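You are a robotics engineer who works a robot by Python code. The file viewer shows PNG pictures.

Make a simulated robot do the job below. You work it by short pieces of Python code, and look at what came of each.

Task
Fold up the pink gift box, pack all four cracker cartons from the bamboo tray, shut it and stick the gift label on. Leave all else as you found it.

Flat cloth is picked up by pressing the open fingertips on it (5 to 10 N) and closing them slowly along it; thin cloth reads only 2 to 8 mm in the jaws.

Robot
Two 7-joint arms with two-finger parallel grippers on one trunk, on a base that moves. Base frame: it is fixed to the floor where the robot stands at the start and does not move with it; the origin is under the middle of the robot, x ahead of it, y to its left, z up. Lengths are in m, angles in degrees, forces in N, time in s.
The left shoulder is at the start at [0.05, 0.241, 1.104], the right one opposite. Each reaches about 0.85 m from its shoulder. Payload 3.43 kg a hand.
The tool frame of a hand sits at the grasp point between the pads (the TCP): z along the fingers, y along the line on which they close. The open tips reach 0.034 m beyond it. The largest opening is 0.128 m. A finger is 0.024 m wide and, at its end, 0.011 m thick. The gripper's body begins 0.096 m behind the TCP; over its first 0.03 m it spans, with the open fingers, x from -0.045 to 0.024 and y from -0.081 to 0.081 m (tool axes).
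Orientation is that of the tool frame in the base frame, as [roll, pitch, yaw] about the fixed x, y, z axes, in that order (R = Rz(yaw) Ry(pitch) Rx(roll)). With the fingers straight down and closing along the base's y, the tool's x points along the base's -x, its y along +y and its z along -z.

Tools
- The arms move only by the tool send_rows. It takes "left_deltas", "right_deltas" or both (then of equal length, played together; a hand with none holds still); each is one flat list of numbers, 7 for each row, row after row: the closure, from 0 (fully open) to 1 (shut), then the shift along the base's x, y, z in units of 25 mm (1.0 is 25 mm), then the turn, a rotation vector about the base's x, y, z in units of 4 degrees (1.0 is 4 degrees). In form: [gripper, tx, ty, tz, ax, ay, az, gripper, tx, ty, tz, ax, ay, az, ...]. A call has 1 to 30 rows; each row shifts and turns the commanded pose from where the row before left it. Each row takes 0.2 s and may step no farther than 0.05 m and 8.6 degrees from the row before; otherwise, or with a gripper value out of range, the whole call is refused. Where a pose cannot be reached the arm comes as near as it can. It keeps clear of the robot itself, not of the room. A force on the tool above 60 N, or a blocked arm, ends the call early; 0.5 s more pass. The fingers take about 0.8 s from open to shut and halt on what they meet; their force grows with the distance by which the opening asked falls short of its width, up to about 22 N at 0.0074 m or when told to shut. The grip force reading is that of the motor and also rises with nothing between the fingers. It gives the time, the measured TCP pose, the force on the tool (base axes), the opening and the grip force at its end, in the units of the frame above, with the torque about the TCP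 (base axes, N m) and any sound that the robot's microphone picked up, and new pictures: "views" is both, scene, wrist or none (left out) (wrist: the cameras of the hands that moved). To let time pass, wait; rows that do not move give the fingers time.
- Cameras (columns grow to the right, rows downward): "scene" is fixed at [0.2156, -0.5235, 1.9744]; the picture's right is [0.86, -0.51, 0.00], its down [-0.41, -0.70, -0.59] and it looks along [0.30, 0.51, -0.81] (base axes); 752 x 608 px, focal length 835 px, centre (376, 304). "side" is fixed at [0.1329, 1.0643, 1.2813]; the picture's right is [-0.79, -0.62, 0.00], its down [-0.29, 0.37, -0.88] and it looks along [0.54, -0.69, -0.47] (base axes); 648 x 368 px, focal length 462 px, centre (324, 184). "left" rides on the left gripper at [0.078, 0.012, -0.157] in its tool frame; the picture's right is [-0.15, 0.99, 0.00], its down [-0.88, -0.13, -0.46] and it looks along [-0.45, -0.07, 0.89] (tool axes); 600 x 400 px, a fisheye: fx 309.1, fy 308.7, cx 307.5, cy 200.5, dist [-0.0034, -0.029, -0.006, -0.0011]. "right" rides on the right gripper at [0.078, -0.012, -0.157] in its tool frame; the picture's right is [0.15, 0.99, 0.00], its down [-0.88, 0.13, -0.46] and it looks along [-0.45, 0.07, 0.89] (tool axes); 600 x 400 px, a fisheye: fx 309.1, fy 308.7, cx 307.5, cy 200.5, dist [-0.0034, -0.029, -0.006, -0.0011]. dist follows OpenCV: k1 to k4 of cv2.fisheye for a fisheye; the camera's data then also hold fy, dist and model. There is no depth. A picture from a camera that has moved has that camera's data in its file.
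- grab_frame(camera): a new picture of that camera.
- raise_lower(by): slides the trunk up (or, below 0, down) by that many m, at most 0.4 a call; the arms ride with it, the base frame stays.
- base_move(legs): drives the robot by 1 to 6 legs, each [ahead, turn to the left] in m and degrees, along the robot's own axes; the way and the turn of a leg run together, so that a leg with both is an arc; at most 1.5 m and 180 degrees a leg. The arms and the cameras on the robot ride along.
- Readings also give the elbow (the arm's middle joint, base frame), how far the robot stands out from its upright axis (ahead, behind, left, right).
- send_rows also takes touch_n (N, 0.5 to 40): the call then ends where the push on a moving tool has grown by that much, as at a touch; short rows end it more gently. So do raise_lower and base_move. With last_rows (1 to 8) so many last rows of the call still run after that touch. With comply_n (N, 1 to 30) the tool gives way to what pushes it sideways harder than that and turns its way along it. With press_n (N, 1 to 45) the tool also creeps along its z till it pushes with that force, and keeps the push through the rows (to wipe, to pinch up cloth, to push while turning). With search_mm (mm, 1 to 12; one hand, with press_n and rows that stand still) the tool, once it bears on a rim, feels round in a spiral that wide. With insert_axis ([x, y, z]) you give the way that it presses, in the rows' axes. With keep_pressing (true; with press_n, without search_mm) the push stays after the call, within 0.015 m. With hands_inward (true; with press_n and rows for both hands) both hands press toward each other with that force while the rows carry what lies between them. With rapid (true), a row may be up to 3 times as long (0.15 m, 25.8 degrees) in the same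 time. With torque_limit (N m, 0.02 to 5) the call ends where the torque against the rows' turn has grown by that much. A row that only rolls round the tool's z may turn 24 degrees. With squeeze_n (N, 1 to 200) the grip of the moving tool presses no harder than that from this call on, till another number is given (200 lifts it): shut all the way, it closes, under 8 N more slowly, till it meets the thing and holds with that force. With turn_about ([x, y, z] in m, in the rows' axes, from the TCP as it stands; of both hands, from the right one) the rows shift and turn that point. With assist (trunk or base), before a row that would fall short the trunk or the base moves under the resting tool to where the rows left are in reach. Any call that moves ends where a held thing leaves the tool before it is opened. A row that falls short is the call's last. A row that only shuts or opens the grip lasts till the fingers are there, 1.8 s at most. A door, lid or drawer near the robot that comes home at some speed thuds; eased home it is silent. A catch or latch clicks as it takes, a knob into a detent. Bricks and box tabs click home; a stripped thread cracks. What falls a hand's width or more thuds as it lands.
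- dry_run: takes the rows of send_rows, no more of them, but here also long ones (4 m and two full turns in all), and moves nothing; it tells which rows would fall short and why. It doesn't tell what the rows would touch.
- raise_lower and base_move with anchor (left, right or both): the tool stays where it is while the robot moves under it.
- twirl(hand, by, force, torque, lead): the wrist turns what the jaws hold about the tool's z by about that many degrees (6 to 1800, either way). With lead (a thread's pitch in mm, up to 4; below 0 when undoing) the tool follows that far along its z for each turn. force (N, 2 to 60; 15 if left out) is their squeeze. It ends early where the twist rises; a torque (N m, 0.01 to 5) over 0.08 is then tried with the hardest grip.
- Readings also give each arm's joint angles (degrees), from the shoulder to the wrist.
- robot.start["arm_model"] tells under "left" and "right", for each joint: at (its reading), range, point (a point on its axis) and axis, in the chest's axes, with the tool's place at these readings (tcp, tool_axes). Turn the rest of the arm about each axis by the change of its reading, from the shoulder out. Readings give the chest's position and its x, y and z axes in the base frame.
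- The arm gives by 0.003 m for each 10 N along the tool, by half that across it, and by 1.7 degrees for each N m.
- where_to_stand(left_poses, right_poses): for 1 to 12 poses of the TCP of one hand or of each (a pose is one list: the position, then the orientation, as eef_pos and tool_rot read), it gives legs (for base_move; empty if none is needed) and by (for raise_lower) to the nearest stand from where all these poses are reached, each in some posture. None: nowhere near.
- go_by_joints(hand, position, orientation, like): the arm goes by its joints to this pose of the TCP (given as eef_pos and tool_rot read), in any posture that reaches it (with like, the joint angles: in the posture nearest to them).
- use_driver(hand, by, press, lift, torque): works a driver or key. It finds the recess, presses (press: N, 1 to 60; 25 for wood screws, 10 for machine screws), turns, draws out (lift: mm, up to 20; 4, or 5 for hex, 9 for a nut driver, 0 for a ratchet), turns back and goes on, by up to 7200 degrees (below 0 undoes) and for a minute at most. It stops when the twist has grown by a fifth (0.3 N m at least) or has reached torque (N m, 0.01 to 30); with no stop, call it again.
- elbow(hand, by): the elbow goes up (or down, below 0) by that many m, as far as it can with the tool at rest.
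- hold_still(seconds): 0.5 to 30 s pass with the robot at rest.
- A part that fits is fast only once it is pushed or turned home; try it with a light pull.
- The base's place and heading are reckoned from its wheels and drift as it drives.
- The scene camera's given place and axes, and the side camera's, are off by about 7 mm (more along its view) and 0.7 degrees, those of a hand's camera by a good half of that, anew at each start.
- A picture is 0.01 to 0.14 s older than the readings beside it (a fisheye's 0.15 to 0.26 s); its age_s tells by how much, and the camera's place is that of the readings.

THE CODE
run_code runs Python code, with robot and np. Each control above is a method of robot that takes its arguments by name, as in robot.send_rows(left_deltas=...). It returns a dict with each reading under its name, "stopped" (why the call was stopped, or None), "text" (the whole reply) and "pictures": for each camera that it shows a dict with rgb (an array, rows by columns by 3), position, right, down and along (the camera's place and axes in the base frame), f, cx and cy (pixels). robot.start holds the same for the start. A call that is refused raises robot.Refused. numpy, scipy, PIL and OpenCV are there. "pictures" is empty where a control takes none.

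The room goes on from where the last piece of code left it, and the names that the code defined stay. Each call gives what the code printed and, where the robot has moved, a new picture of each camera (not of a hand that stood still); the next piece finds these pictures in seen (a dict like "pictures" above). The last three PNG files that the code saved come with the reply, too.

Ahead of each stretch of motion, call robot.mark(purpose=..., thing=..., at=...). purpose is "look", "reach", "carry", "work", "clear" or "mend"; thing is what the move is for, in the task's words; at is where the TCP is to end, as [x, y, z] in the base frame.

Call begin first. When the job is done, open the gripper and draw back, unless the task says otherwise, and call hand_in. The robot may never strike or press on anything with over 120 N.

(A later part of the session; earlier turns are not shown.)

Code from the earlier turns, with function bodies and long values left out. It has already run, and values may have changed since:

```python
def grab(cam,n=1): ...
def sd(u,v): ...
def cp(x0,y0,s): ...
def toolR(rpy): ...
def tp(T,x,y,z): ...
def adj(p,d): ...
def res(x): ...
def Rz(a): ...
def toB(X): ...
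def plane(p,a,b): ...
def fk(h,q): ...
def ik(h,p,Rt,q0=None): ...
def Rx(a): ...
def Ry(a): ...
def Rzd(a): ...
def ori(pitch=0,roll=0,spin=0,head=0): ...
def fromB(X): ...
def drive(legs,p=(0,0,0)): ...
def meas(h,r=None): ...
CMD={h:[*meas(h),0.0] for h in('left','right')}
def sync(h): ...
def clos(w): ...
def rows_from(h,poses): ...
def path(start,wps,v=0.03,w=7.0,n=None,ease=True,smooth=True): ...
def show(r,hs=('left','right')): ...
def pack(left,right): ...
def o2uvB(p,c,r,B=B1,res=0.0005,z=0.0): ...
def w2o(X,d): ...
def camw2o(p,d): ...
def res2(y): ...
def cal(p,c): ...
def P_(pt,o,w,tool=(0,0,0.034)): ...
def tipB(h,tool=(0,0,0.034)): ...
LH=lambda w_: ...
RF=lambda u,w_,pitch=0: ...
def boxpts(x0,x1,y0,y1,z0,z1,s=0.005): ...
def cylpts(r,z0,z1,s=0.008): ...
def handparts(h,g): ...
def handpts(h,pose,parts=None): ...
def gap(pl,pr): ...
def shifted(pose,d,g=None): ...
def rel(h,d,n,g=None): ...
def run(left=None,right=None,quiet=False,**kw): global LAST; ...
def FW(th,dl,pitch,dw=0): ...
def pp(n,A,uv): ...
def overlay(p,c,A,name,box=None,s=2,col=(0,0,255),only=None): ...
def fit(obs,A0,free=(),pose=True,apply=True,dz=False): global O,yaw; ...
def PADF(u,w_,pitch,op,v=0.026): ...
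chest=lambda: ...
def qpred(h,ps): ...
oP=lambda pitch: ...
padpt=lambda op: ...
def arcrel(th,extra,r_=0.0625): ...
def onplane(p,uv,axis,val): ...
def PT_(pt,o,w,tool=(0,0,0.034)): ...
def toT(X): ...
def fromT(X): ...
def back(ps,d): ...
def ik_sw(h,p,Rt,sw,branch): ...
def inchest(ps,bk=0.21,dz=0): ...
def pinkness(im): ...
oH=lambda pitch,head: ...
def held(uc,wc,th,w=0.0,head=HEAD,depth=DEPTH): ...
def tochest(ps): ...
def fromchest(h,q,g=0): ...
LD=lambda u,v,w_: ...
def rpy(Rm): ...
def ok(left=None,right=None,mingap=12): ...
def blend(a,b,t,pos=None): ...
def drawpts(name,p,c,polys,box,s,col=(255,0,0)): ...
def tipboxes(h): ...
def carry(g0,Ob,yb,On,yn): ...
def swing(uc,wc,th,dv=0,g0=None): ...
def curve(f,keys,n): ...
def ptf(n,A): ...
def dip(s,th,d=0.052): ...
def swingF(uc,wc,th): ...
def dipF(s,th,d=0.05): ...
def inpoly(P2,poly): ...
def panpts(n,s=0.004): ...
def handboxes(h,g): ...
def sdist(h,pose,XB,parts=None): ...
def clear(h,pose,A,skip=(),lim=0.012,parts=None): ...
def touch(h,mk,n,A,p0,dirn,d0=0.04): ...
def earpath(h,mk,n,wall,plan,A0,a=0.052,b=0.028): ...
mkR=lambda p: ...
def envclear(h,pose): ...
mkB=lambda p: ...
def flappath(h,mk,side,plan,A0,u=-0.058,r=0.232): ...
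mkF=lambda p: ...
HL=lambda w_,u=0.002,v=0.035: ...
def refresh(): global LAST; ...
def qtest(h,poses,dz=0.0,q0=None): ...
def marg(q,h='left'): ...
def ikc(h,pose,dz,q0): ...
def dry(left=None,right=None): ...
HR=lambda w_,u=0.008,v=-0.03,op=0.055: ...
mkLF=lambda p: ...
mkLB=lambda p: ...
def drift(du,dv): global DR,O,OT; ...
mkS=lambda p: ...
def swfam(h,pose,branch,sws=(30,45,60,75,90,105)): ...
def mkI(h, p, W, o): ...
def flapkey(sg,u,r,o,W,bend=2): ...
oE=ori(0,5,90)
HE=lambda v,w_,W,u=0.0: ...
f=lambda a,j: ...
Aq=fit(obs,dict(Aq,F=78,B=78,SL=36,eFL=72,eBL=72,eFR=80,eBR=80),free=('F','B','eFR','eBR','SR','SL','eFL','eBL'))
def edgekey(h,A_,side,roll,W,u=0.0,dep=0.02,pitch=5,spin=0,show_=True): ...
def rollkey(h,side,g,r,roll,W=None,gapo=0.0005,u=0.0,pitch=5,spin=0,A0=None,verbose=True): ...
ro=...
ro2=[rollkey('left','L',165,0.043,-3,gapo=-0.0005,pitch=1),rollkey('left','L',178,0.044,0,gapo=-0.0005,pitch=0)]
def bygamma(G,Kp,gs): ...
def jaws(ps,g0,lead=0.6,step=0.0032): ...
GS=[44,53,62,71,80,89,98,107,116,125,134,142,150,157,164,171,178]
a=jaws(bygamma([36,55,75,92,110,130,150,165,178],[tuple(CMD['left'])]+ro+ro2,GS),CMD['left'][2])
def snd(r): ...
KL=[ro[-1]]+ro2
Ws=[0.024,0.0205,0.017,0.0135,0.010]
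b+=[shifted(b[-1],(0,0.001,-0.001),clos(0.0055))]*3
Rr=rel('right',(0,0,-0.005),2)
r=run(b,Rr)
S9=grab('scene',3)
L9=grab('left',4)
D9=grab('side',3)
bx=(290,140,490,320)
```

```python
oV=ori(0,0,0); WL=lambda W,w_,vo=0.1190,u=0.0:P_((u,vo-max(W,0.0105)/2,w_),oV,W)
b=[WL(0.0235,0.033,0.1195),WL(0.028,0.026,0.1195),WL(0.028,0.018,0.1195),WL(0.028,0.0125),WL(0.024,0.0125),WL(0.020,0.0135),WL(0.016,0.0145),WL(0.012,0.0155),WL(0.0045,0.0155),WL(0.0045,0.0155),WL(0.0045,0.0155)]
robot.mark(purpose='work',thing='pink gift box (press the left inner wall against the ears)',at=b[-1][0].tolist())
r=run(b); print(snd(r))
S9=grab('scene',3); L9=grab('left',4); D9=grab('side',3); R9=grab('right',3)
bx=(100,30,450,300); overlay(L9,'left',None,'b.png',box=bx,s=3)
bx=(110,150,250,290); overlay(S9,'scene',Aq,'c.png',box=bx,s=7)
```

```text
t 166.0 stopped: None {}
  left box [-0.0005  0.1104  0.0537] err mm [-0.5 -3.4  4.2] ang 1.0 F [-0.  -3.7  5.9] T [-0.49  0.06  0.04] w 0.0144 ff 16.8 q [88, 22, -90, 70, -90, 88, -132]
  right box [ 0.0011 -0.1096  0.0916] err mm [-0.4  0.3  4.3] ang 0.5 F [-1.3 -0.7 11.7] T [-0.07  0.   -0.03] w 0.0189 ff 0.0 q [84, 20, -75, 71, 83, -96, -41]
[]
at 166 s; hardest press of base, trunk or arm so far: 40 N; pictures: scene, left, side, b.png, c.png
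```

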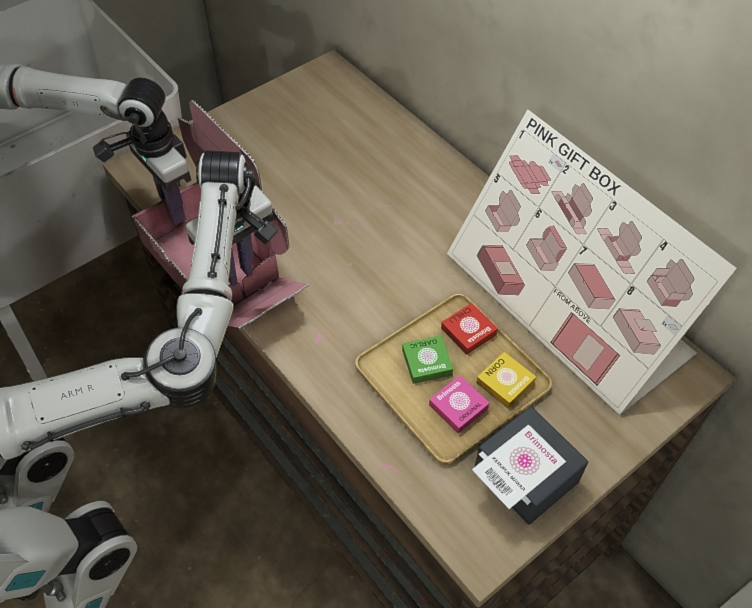

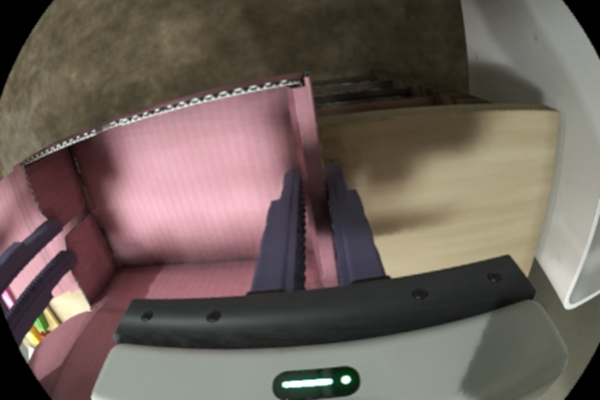

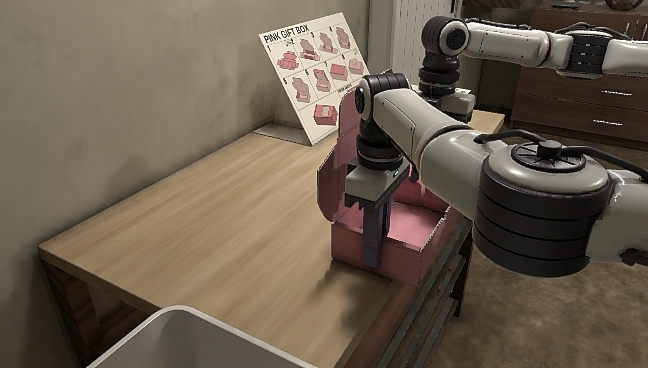

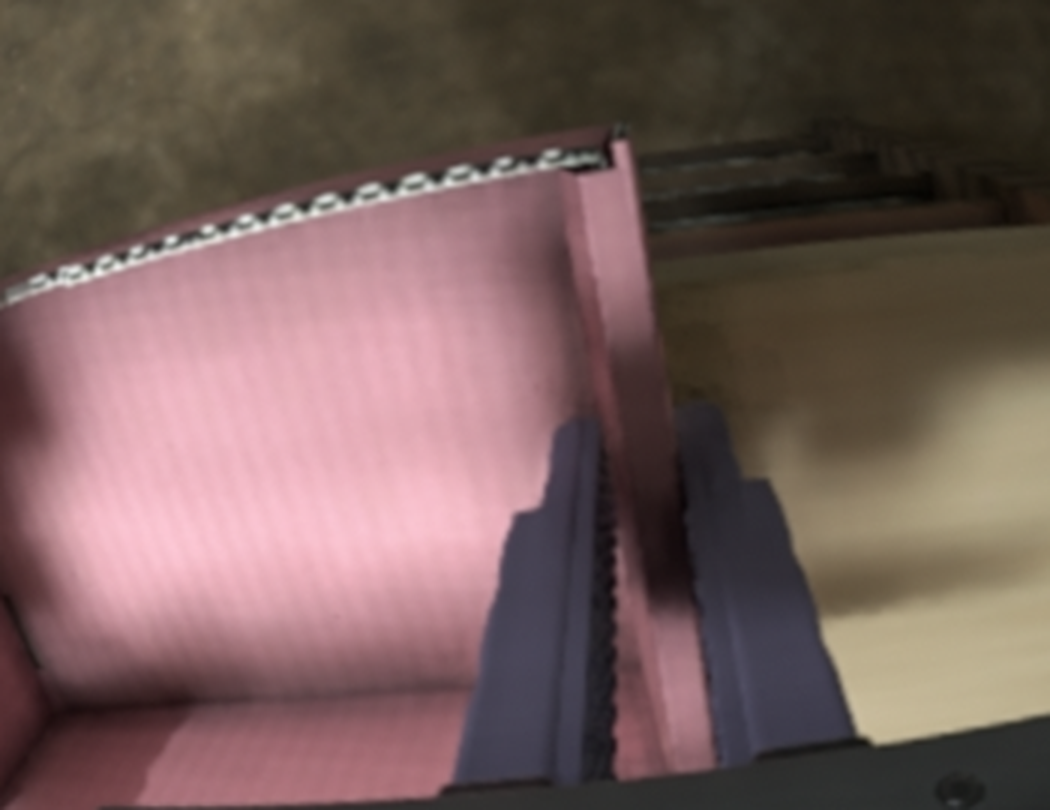

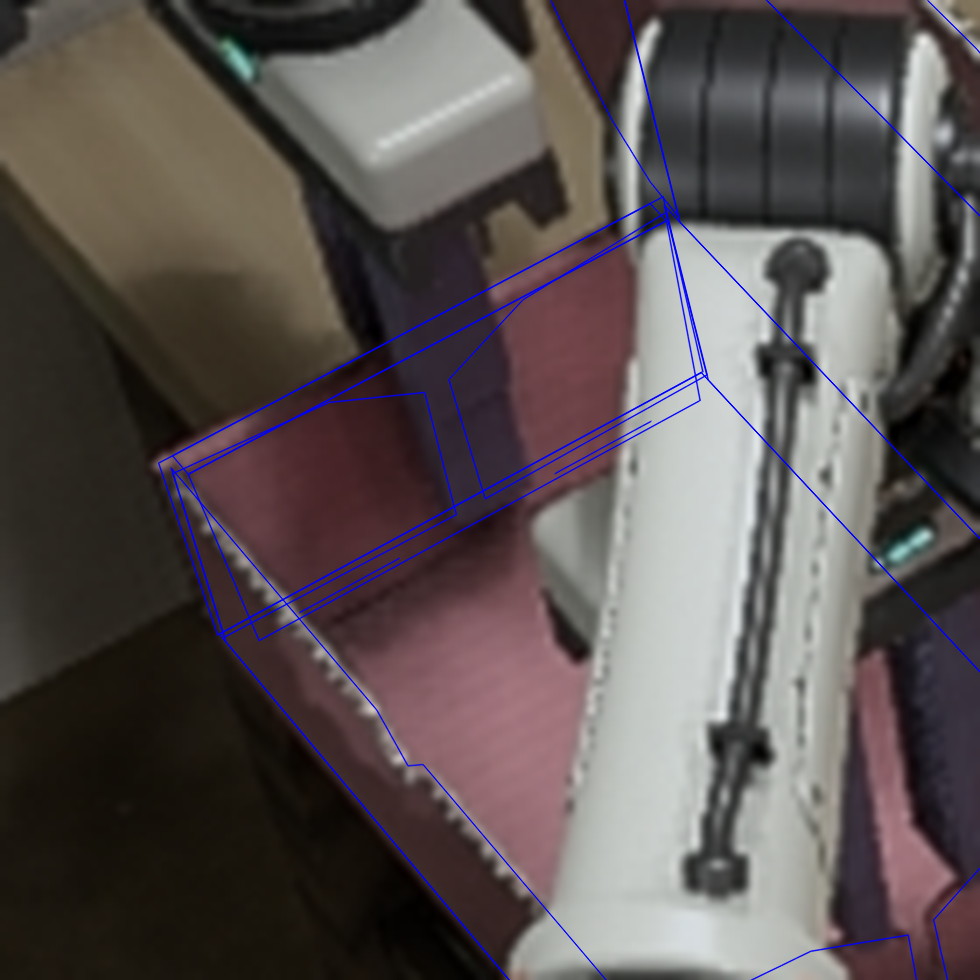

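```python
c0=tuple(CMD['left'])
b=[shifted(c0,(0,-0.001,0.002),1.0),shifted(c0,(0,-0.001,0.004),1.0),shifted(c0,(0,-0.001,0.0055),1.0)]; b+=[b[-1]]*2
r=run(b); print(snd(r)); print(r['text'][-400:])
S9=grab('scene',3); L9=grab('left',4); D9=grab('side',3); R9=grab('right',3)
bx=(100,30,450,300); overlay(L9,'left',None,'b.png',box=bx,s=3)
bx=(110,150,250,290); overlay(S9,'scene',Aq,'c.png',box=bx,s=7)
```

```text
t 167.2 stopped: None {}
  left box [0.0004 0.1135 0.0537] err mm [ 0.4  0.7 -1.3] ang 0.4 F [ 0.5 -0.4 -0.9] T [ 0.21  0.05 -0.01] w 0.0087 ff 22.2 q [89, 21, -91, 70, -91, 89, -132]
  right box [ 0.0012 -0.1098  0.0915] err mm [-0.2  0.   4.2] ang 0.4 F [-1.2 -0.9 13.7] T [-0.04  0.01 -0.02] w 0.019 ff 0.1 q [84, 20, -75, 71, 83, -96, -41]
[]
.0612, 1.0771]
left joints allow a turn about the tool's z of: [40.0, -300.0]
trunk travel left (down, up): [-0.277, 0.124]
robot x, y, heading: [-0.0861, 0.3383, 8.8]
stands out: [0.621, 0.28, 0.397, 0.402]
chest position: [-0.0913, 0.3387, 1.1051]
chest axes: [[0.9885, 0.151, 0.0013], [-0.151, 0.9885, 0.0], [-0.0013, -0.0002, 1.0]]
hardest press of base, trunk or arm so far: 40 N
stops so far: 1
at 167 s; hardest press of base, trunk or arm so far: 40 N; pictures: scene, left, side, b.png, c.png
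```

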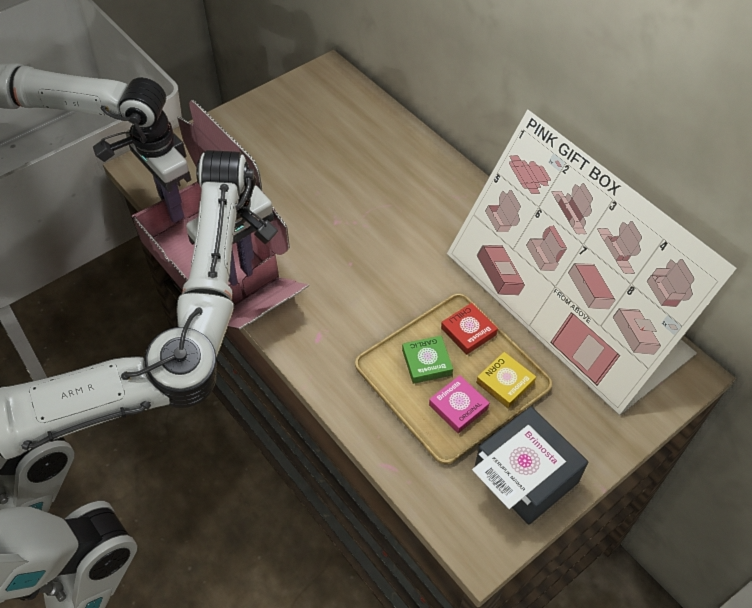

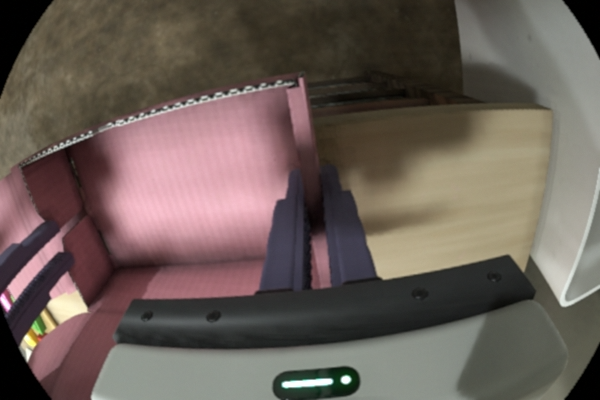

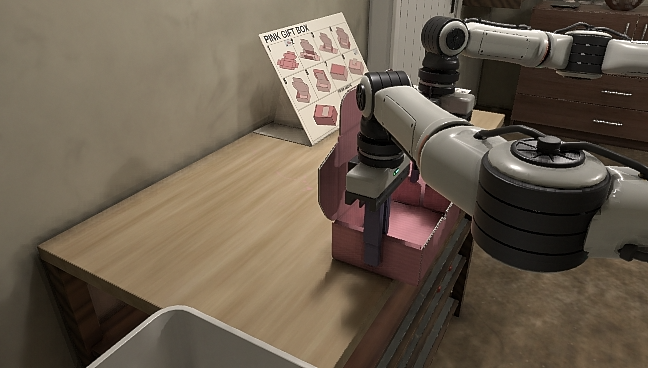

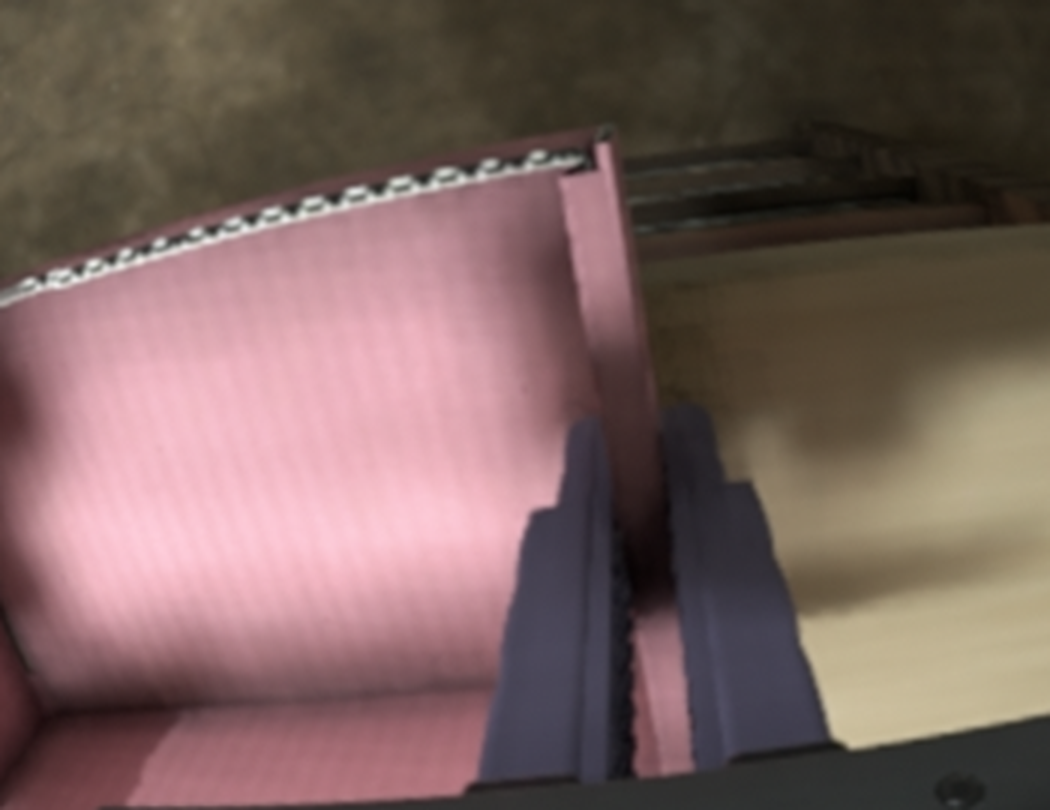

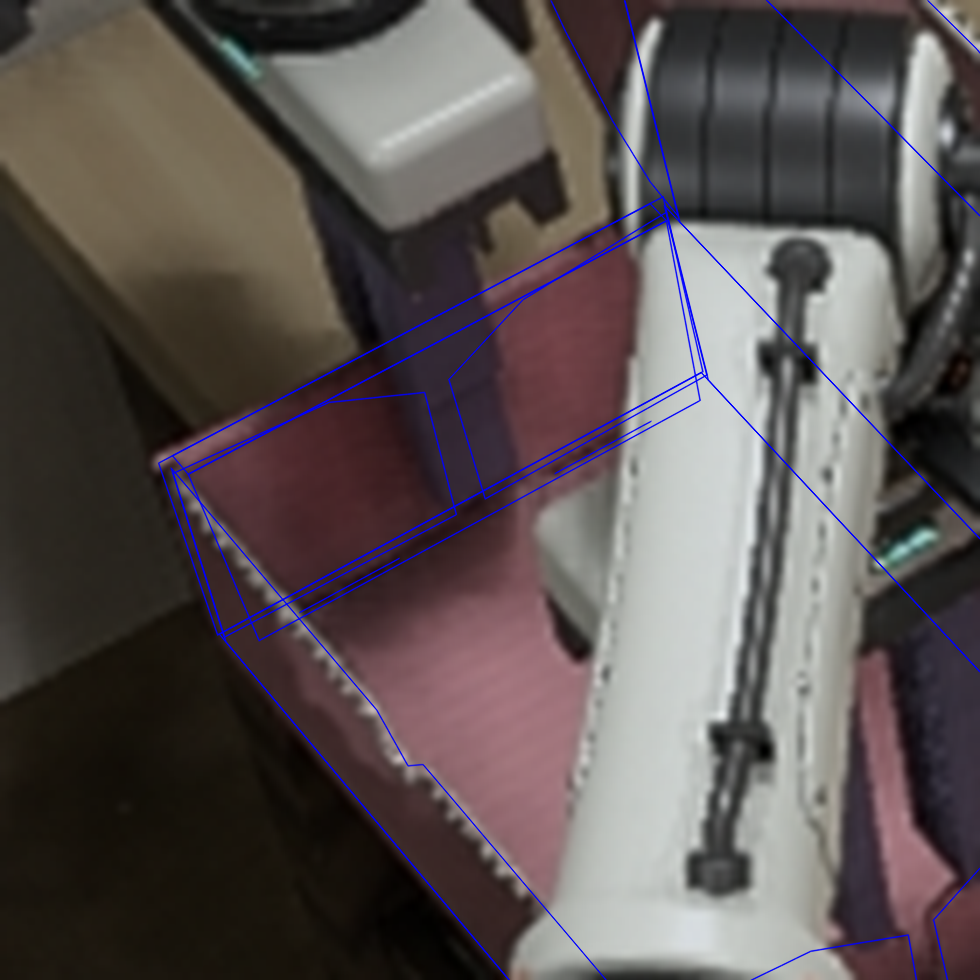

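```python
print([k for k in r.keys()])
c0=tuple(CMD['left'])
b=[c0]+[shifted(c0,(0,0,-d),1.0) for d in(0.002,0.0045,0.007,0.0095,0.0115)]; b+=[b[-1]]*2
robot.mark(purpose='work',thing='pink gift box (left tabs down into their slots)',at=b[-1][0].tolist())
r=run(b,squeeze_n=8); print(snd(r)); print(r['text'][-300:])
S9=grab('scene',3); L9=grab('left',4); D9=grab('side',3); R9=grab('right',3)
bx=(100,30,450,300); overlay(L9,'left',None,'b.png',box=bx,s=3)
bx=(110,150,250,290); overlay(S9,'scene',None,'c.png',box=bx,s=7)
```

```text
['stopped', 'text', 't', 'left_eef_pos', 'left_tool_rot', 'left_contact_force', 'left_mean force', 'left_wrist_torque', 'left_grip_width', 'left_finger_force', 'left_joint angles', 'left_elbow', 'right_eef_pos', 'right_tool_rot', 'right_contact_force', 'right_mean force', 'right_wrist_torque', 'right_grip_width', 'right_finger_force', 'right_joint angles', 'right_elbow', "left joints allow a turn about the tool's z of", 'trunk travel left (down, up)', 'robot x, y, heading', 'stands out', 'chest position', 'chest axes', 'hardest press of base, trunk or arm so far', 'stops so far', 'pictures']
t 168.9 stopped: None {'heard': 'click, click'}
  left box [0.0001 0.1134 0.0504] err mm [0.1 0.7 6.9] ang 0.5 F [-1.9  2.8  9.9] T [ 0.1  -0.01  0.03] w 0.0094 ff 9.5 q [88, 22, -91, 70, -91, 88, -132]
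  right box [ 0.0013 -0.1092  0.0915] err mm [-0.1  0.6  4.2] ang 0.6 F [ 0.3 -0.  12.8] T [-0.07 -0.07 -0.03] w 0.0192 ff 0.0 q [84, 20, -75, 71, 83, -95, -41]
['heard: click, click']
bot x, y, heading: [-0.0861, 0.3382, 8.8]
stands out: [0.621, 0.28, 0.399, 0.402]
chest position: [-0.0927, 0.3381, 1.1054]
chest axes: [[0.9886, 0.1509, 0.0023], [-0.1509, 0.9886, -0.0003], [-0.0023, -0.0001, 1.0]]
heard: click, click
hardest press of base, trunk or arm so far: 40 N
stops so far: 1
at 169 s; hardest press of base, trunk or arm so far: 40 N; pictures: scene, left, side, b.png, c.png
```

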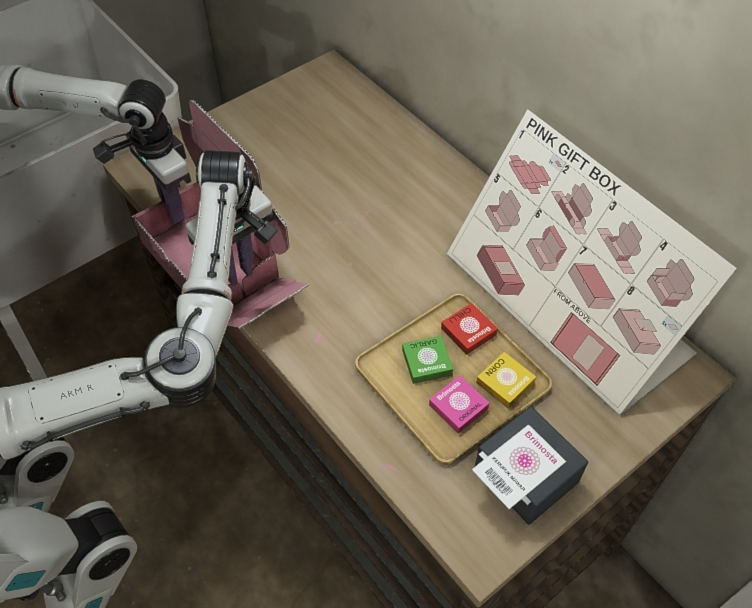

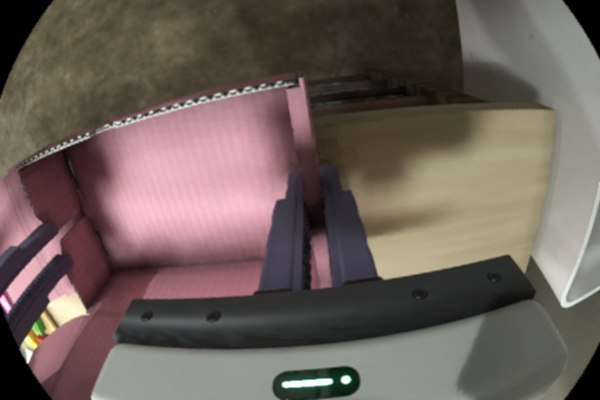

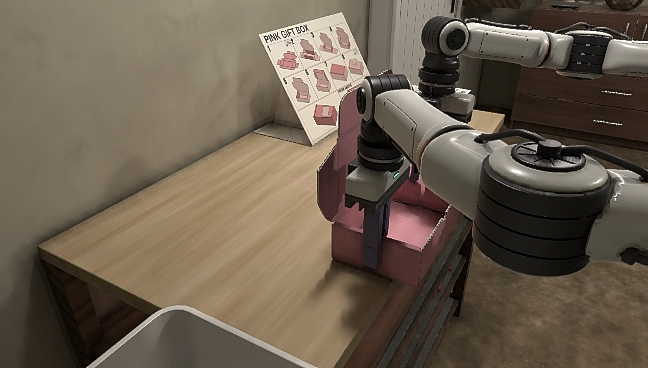

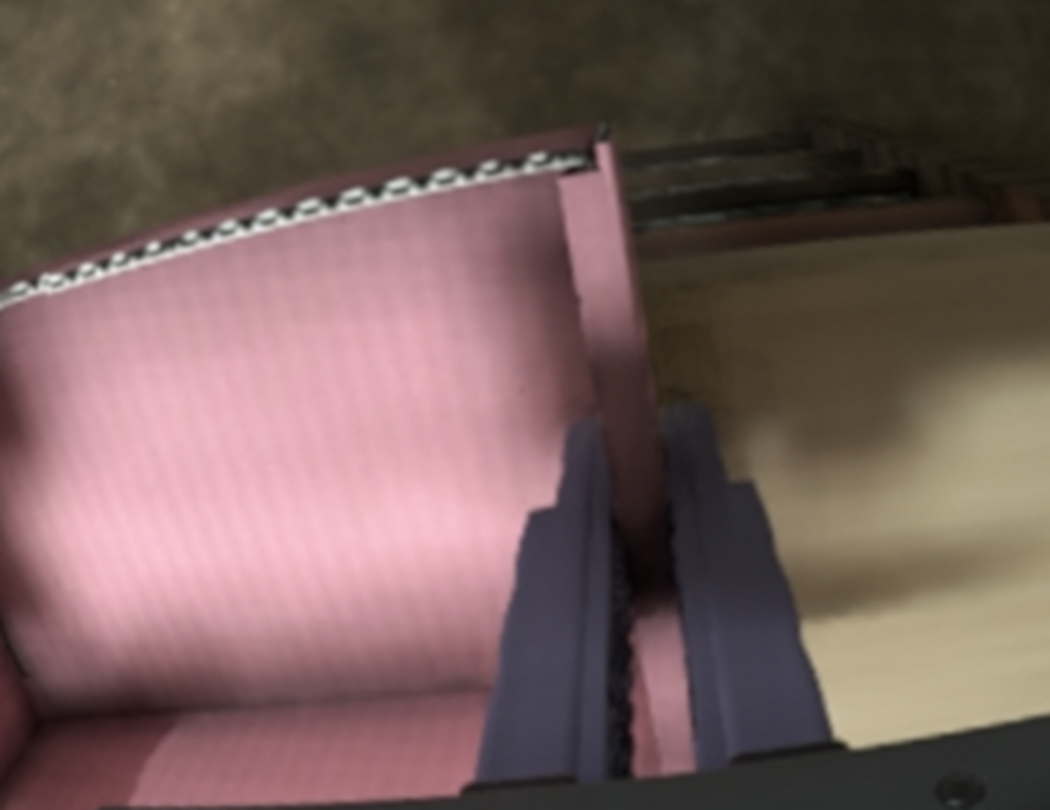

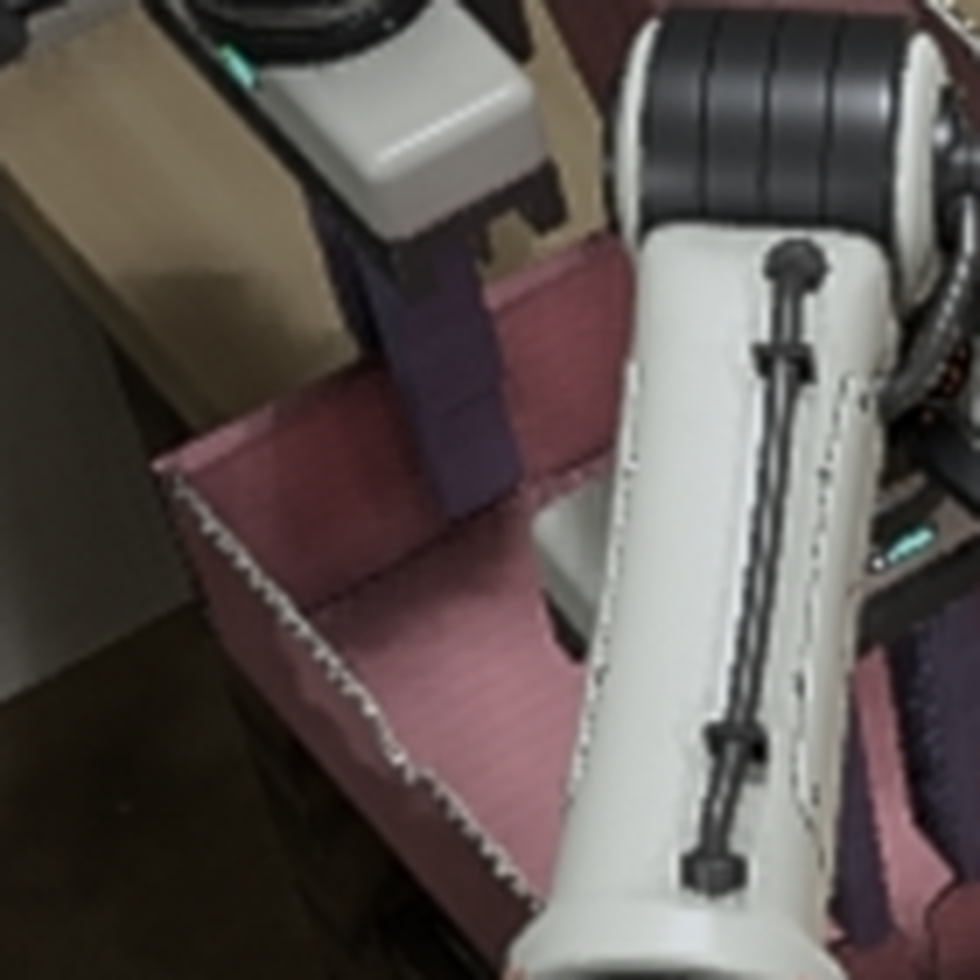

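```python
Aq.update(F=87,B=87,SL=90,TL=90,IL=90,eFR=83,eBR=83,TR=0,IR=0)
kkR=[edgekey('right',dict(Aq,SR=s_,eFR=90,eBR=90),'R',ro_,0.065) for s_,ro_ in((Aq['SR']-1,22),(54,21),(66,18),(78,14),(87,12))]
preR=shifted(kkR[0],(0,-0.008,-0.001))
Rr=path(CMD['right'],[P_((0,-0.109,0.07),oE,0.021),P_((-0.004,-0.135,0.105),ori(2,8,78),0.03),P_((-0.008,-0.205,0.135),ori(5,15,32),0.055),shifted(preR,(0,-0.006,0.04)),preR],v=0.03,w=7.5)
Rr=jaws(Rr,CMD['right'][2],lead=0)
for l in Rr: print(toB(l[0]+l[1]@[0,0,.034]).round(3),round(0.128*(1-l[2]),3),clear('right',l,dict(Aq,B=90)),envclear('right',l))
Rr+=[Rr[-1]]
ok(None,Rr)
```

```text
[ 0.    -0.222  0.072] {'IR': (0, 'f+')} {}
[ 0.    -0.199  0.094] {'IR': (0, 'f+')} {}
[ 0.    -0.175  0.109] {'IR': (0, 'f+')} {}
[ 0.    -0.148  0.118] {'IR': (0, 'f+')} {}
[ 0.    -0.127  0.121] {'IR': (0, 'f+')} {}
[ 0.    -0.109  0.064] 0.021 {'lid': (8, 'body'), 'tuck': (8, 'body'), 'eFR': (4, 'f+'), 'eBR': (5, 'f-'), 'dR': (8, 'body')} {}
[-0.002 -0.119  0.084] 0.025 {} {}
[-0.004 -0.134  0.101] 0.03 {} {}
[-0.005 -0.146  0.11 ] 0.034 {} {}
[-0.006 -0.157  0.114] 0.038 {} {}
[-0.006 -0.168  0.119] 0.042 {} {}
[-0.007 -0.179  0.124] 0.046 {} {}
[-0.007 -0.19   0.128] 0.05 {} {}
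[-0.008 -0.201  0.132] 0.054 {} {}
[-0.007 -0.214  0.13 ] 0.054 {} {}
[-0.005 -0.229  0.121] 0.059 {} {}
[-0.004 -0.243  0.113] 0.059 {} {}
[-0.002 -0.258  0.105] 0.063 {} {}
[-0.    -0.267  0.09 ] 0.063 {} {}
[-0.    -0.267  0.069] 0.063 {'IR': (8, 'f+')} {}
[-0.    -0.265  0.057] 0.063 {'IR': (11, 'f+')} {}
rows 17 min gap 122 | every row is in reach
at 169 s; hardest press of base, trunk or arm so far: 40 N; pictures: scene, side
```

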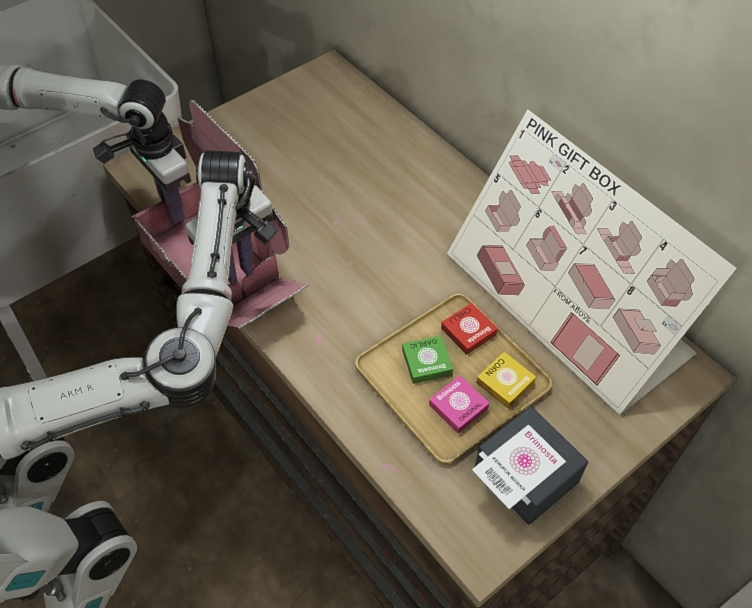

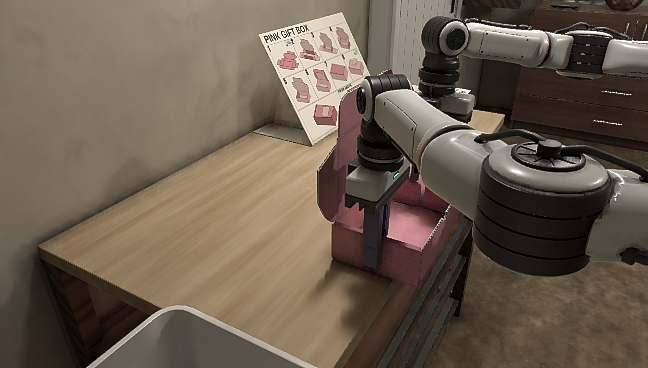

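```python
robot.mark(purpose='reach',thing='pink gift box (right side flap)',at=Rr[-1][0].tolist())
r=run(None,Rr); print(snd(r), toT(r['right_elbow']).round(3))
S9=grab('scene',3); L9=grab('left',4); D9=grab('side',3); R9=grab('right',4)
bx=(200,30,600,330); overlay(R9,'right',Aq,'a.png',box=bx,s=3)
bx=(0,50,350,330); overlay(L9,'left',Aq,'b.png',box=bx,s=3)
bx=(110,80,330,340); overlay(S9,'scene',Aq,'c.png',box=bx,s=4)
```

```text
t 173.3 stopped: None {}
  left box [0.0017 0.1138 0.0484] err mm [1.7 1.  4.9] ang 0.1 F [-1.3  1.8  9.1] T [ 0.07 -0.04  0.04] w 0.0093 ff 8.7 q [88, 21, -91, 70, -91, 88, -132]
  right box [-0.0016 -0.2789  0.0854] err mm [ 1.4 -1.4 -3.3] ang 0.5 F [ 0.  -0.4 -0.8] T [ 0.02 -0.   -0.01] w 0.0632 ff 0.0 q [74, 50, -64, 79, 94, -86, 28]
[] [-0.433 -0.519  0.25 ]
at 173 s; hardest press of base, trunk or arm so far: 40 N; pictures: scene, right, side, a.png, b.png, c.png
```

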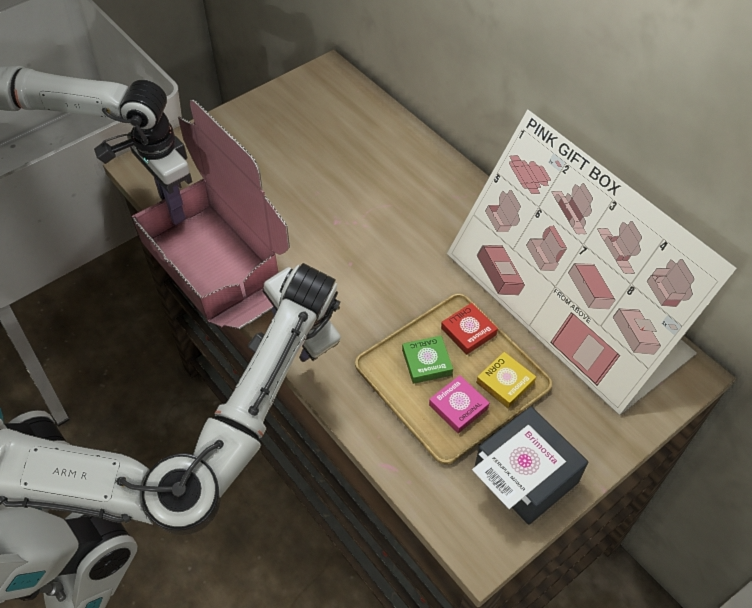

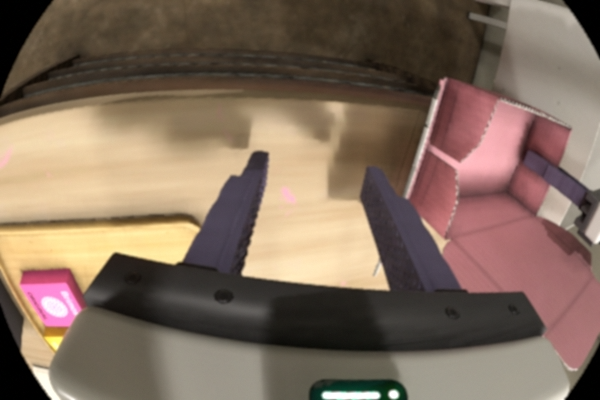

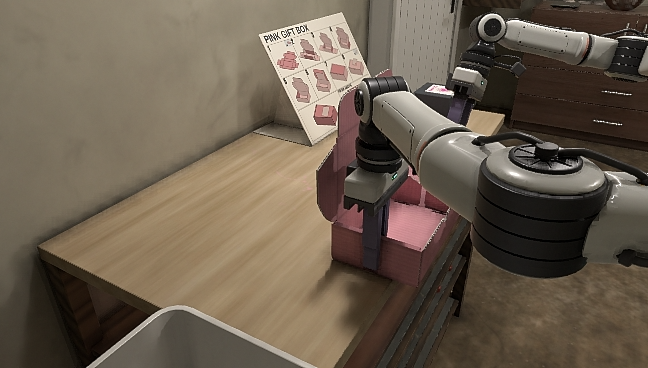

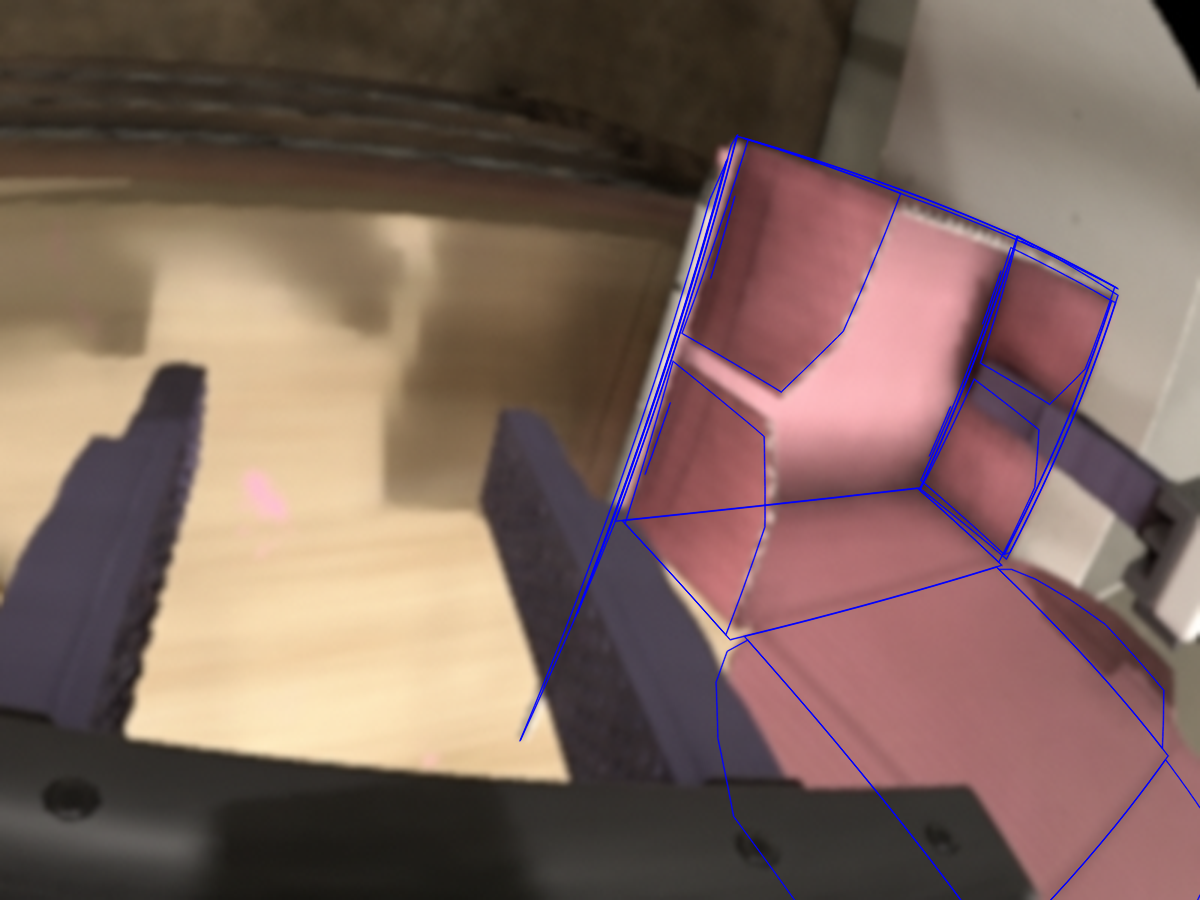

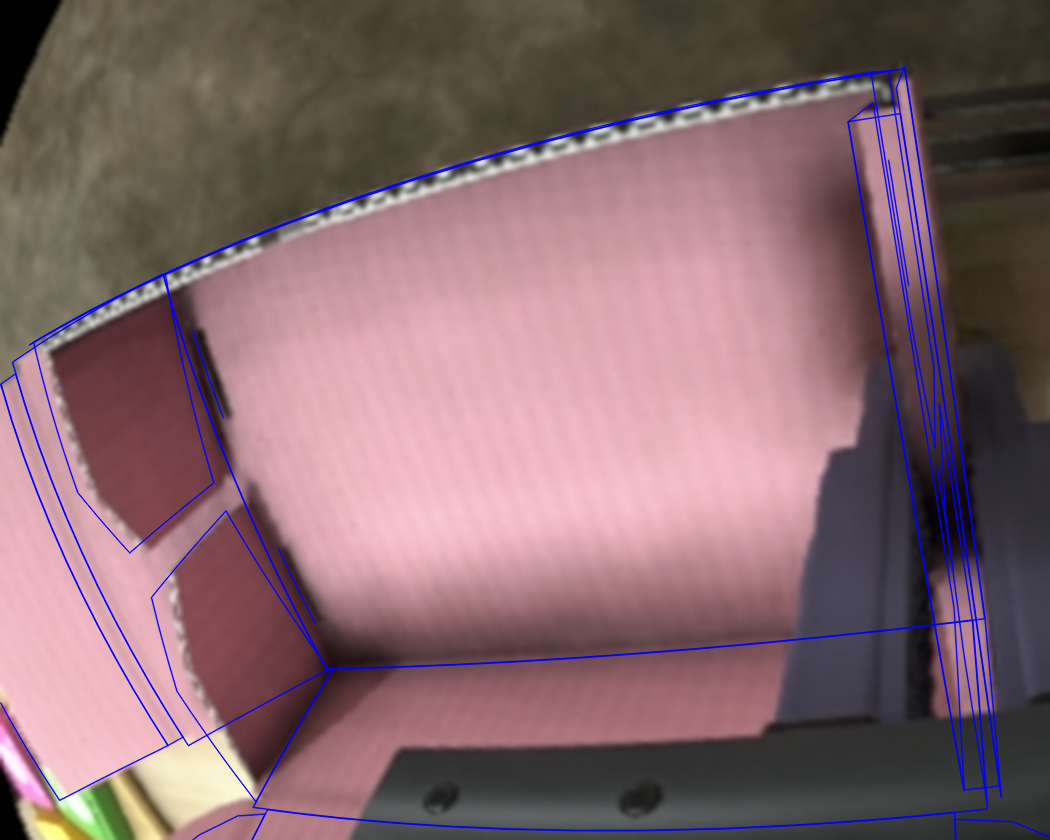

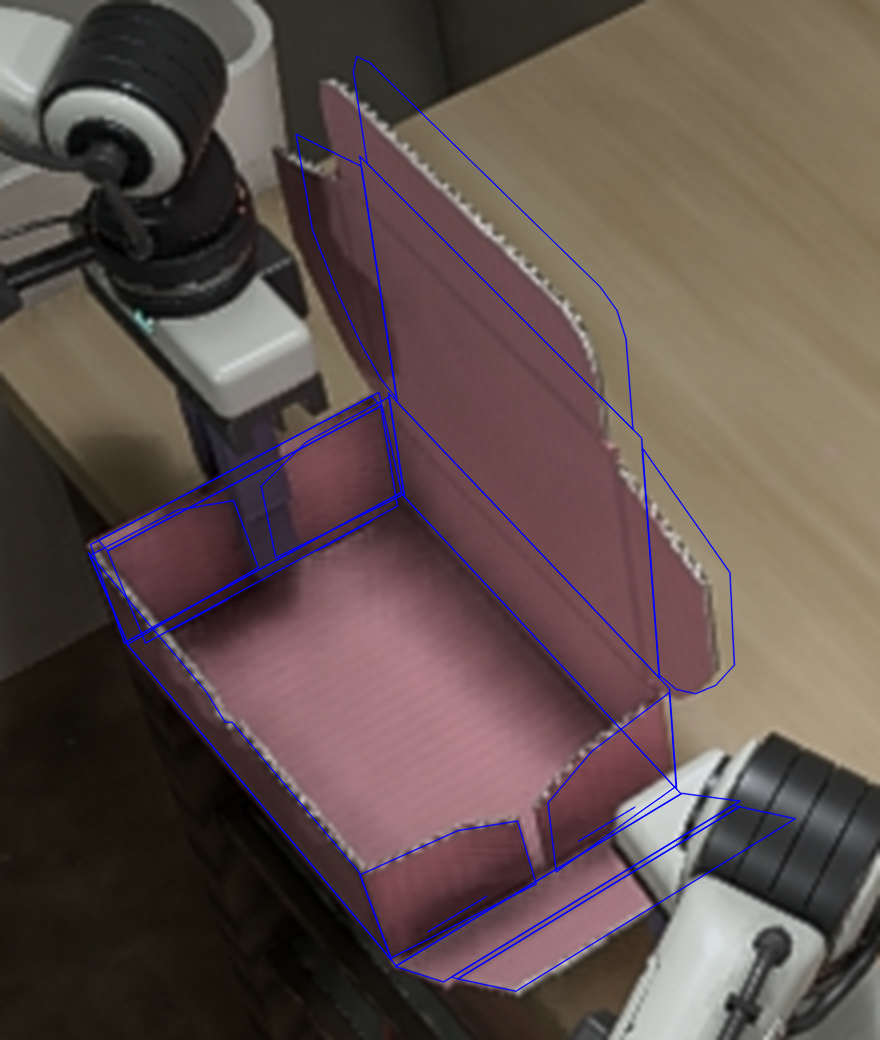

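```python
Aq.update(F=88,B=90,eFR=90,eBR=90)
rk=lambda g,r_,ro_,**k:rollkey('right','R',g,r_,ro_,**k)
GR=[0,15,32,55,75,92,110,130,145,157]
KR=[rk(0,0.057,12,W=0.065),rk(15,0.056,12,W=0.065),rk(32,0.055,12,W=0.065),rk(55,0.055,12,W=0.065),rk(75,0.055,12,W=0.062),rk(92,0.055,12,gapo=0.003),rk(110,0.056,10,gapo=0.0005),rk(130,0.058,7,gapo=0,pitch=3),rk(145,0.060,3,gapo=0,pitch=1),rk(157,0.061,0,gapo=0,pitch=0)]
p1=path(CMD['right'],kkR+[KR[0]],v=0.016,n=10)
p2=bygamma(GR,KR,[7,15,24,34,45,56,67,78,88,98,108,118,128,137,145,152,157])
WR=lambda W,w_,vo=0.1190,u=0.0:P_((u,-vo+max(W,0.0105)/2,w_),oV,W)
print(toB(p2[-1][0]+p2[-1][1]@[0,0,.034]),0.128*(1-p2[-1][2]))
aa=jaws(p1+p2,CMD['right'][2]); print([round(0.128*(1-l[2]),4) for l in aa])
ok(None,aa)
```

```text
0 [ 0.     -0.121   0.1245] W 0.065 {'IR': (0, 'f+')}
15 [ 0.     -0.1062  0.1229] W 0.065 {'IR': (0, 'f+')}
32 [ 0.     -0.0904  0.1164] W 0.065 {'IR': (0, 'f+')}
55 [ 0.     -0.0722  0.1009] W 0.065 {'IR': (0, 'f+')}
75 [ 0.     -0.0632  0.0828] W 0.062 {'SR': (10, 'f-'), 'TR': (12, 'f-'), 'IR': (0, 'f+')}
92 [ 0.     -0.061   0.0671] W 0.0572 {'eFR': (6, 'f-'), 'eBR': (7, 'f-'), 'SR': (6, 'f-'), 'TR': (8, 'f-'), 'IR': (0, 'f+')}
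110 [ 0.     -0.0622  0.0516] W 0.0529 {'eFR': (4, 'f-'), 'eBR': (4, 'f-'), 'SR': (3, 'f-'), 'TR': (8, 'f-'), 'IR': (0, 'f+')}
130 [ 0.     -0.0682  0.0354] W 0.046 {'eFR': (4, 'f-'), 'eBR': (4, 'f-'), 'SR': (3, 'f-'), 'TR': (7, 'f-r'), 'IR': (0, 'f+')}
145 [ 0.     -0.0749  0.0253] W 0.039 {'eFR': (4, 'f-'), 'eBR': (4, 'f-'), 'SR': (2, 'f-r'), 'TR': (5, 'f-r'), 'IR': (0, 'f+')}
157 [ 0.     -0.0837  0.0187] W 0.0301 {'eFR': (3, 'f-'), 'eBR': (3, 'f-'), 'SR': (0, 'f-r'), 'TR': (3, 'f-r'), 'IR': (0, 'f+')}
[-0.     -0.1038  0.0187] 0.030073718854775566
[0.063, 0.063, 0.063, 0.063, 0.063, 0.063, 0.063, 0.063, 0.063, 0.063, 0.063, 0.063, 0.063, 0.063, 0.063, 0.063, 0.063, 0.0594, 0.0594, 0.0544, 0.0544, 0.0481, 0.0443, 0.0405, 0.0359, 0.0316, 0.0316]
rows 27 min gap 85 | every row is in reach
at 173 s; hardest press of base, trunk or arm so far: 40 N; pictures: scene, side
```

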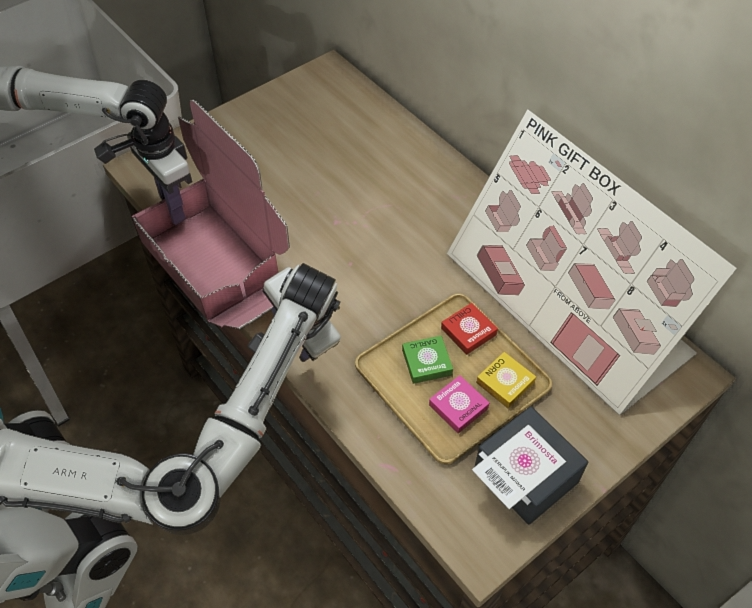

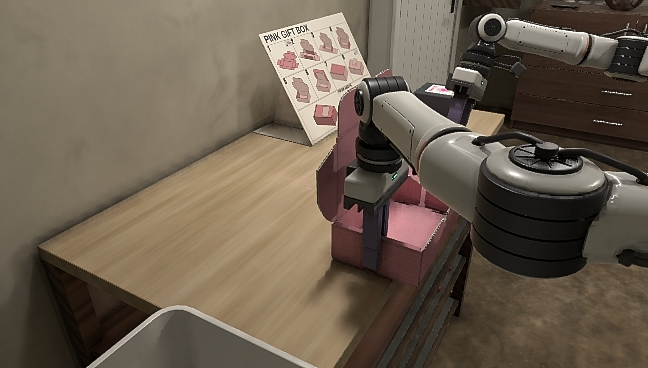

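```python
robot.mark(purpose='work',thing='pink gift box (right side wall up, inner wall over)',at=aa[-1][0].tolist())
r=run(None,aa[:15]); print(snd(r))
S9=grab('scene',3); L9=grab('left',4); R9=grab('right',4)
Aq.update(SR=90,TR=45,IR=0)
bx=(200,30,600,330); overlay(R9,'right',Aq,'a.png',box=bx,s=3)
bx=(0,50,350,330); overlay(L9,'left',Aq,'b.png',box=bx,s=3)
```

```text
t 176.8 stopped: None {}
  left box [0.0019 0.1137 0.0483] err mm [1.9 0.9 4.8] ang 0.1 F [-0.2  1.3  7.7] T [0.04 0.08 0.  ] w 0.0093 ff 7.6 q [88, 21, -91, 70, -91, 88, -132]
  right box [-0.0009 -0.1258  0.129 ] err mm [ 2.1 -1.9 -4. ] ang 0.4 F [-0.2 -2.2  0. ] T [-0.05  0.01  0.05] w 0.0624 ff 0.1 q [84, 28, -70, 80, 85, -94, 51]
[]
at 177 s; hardest press of base, trunk or arm so far: 40 N; pictures: scene, right, side, a.png, b.png
```

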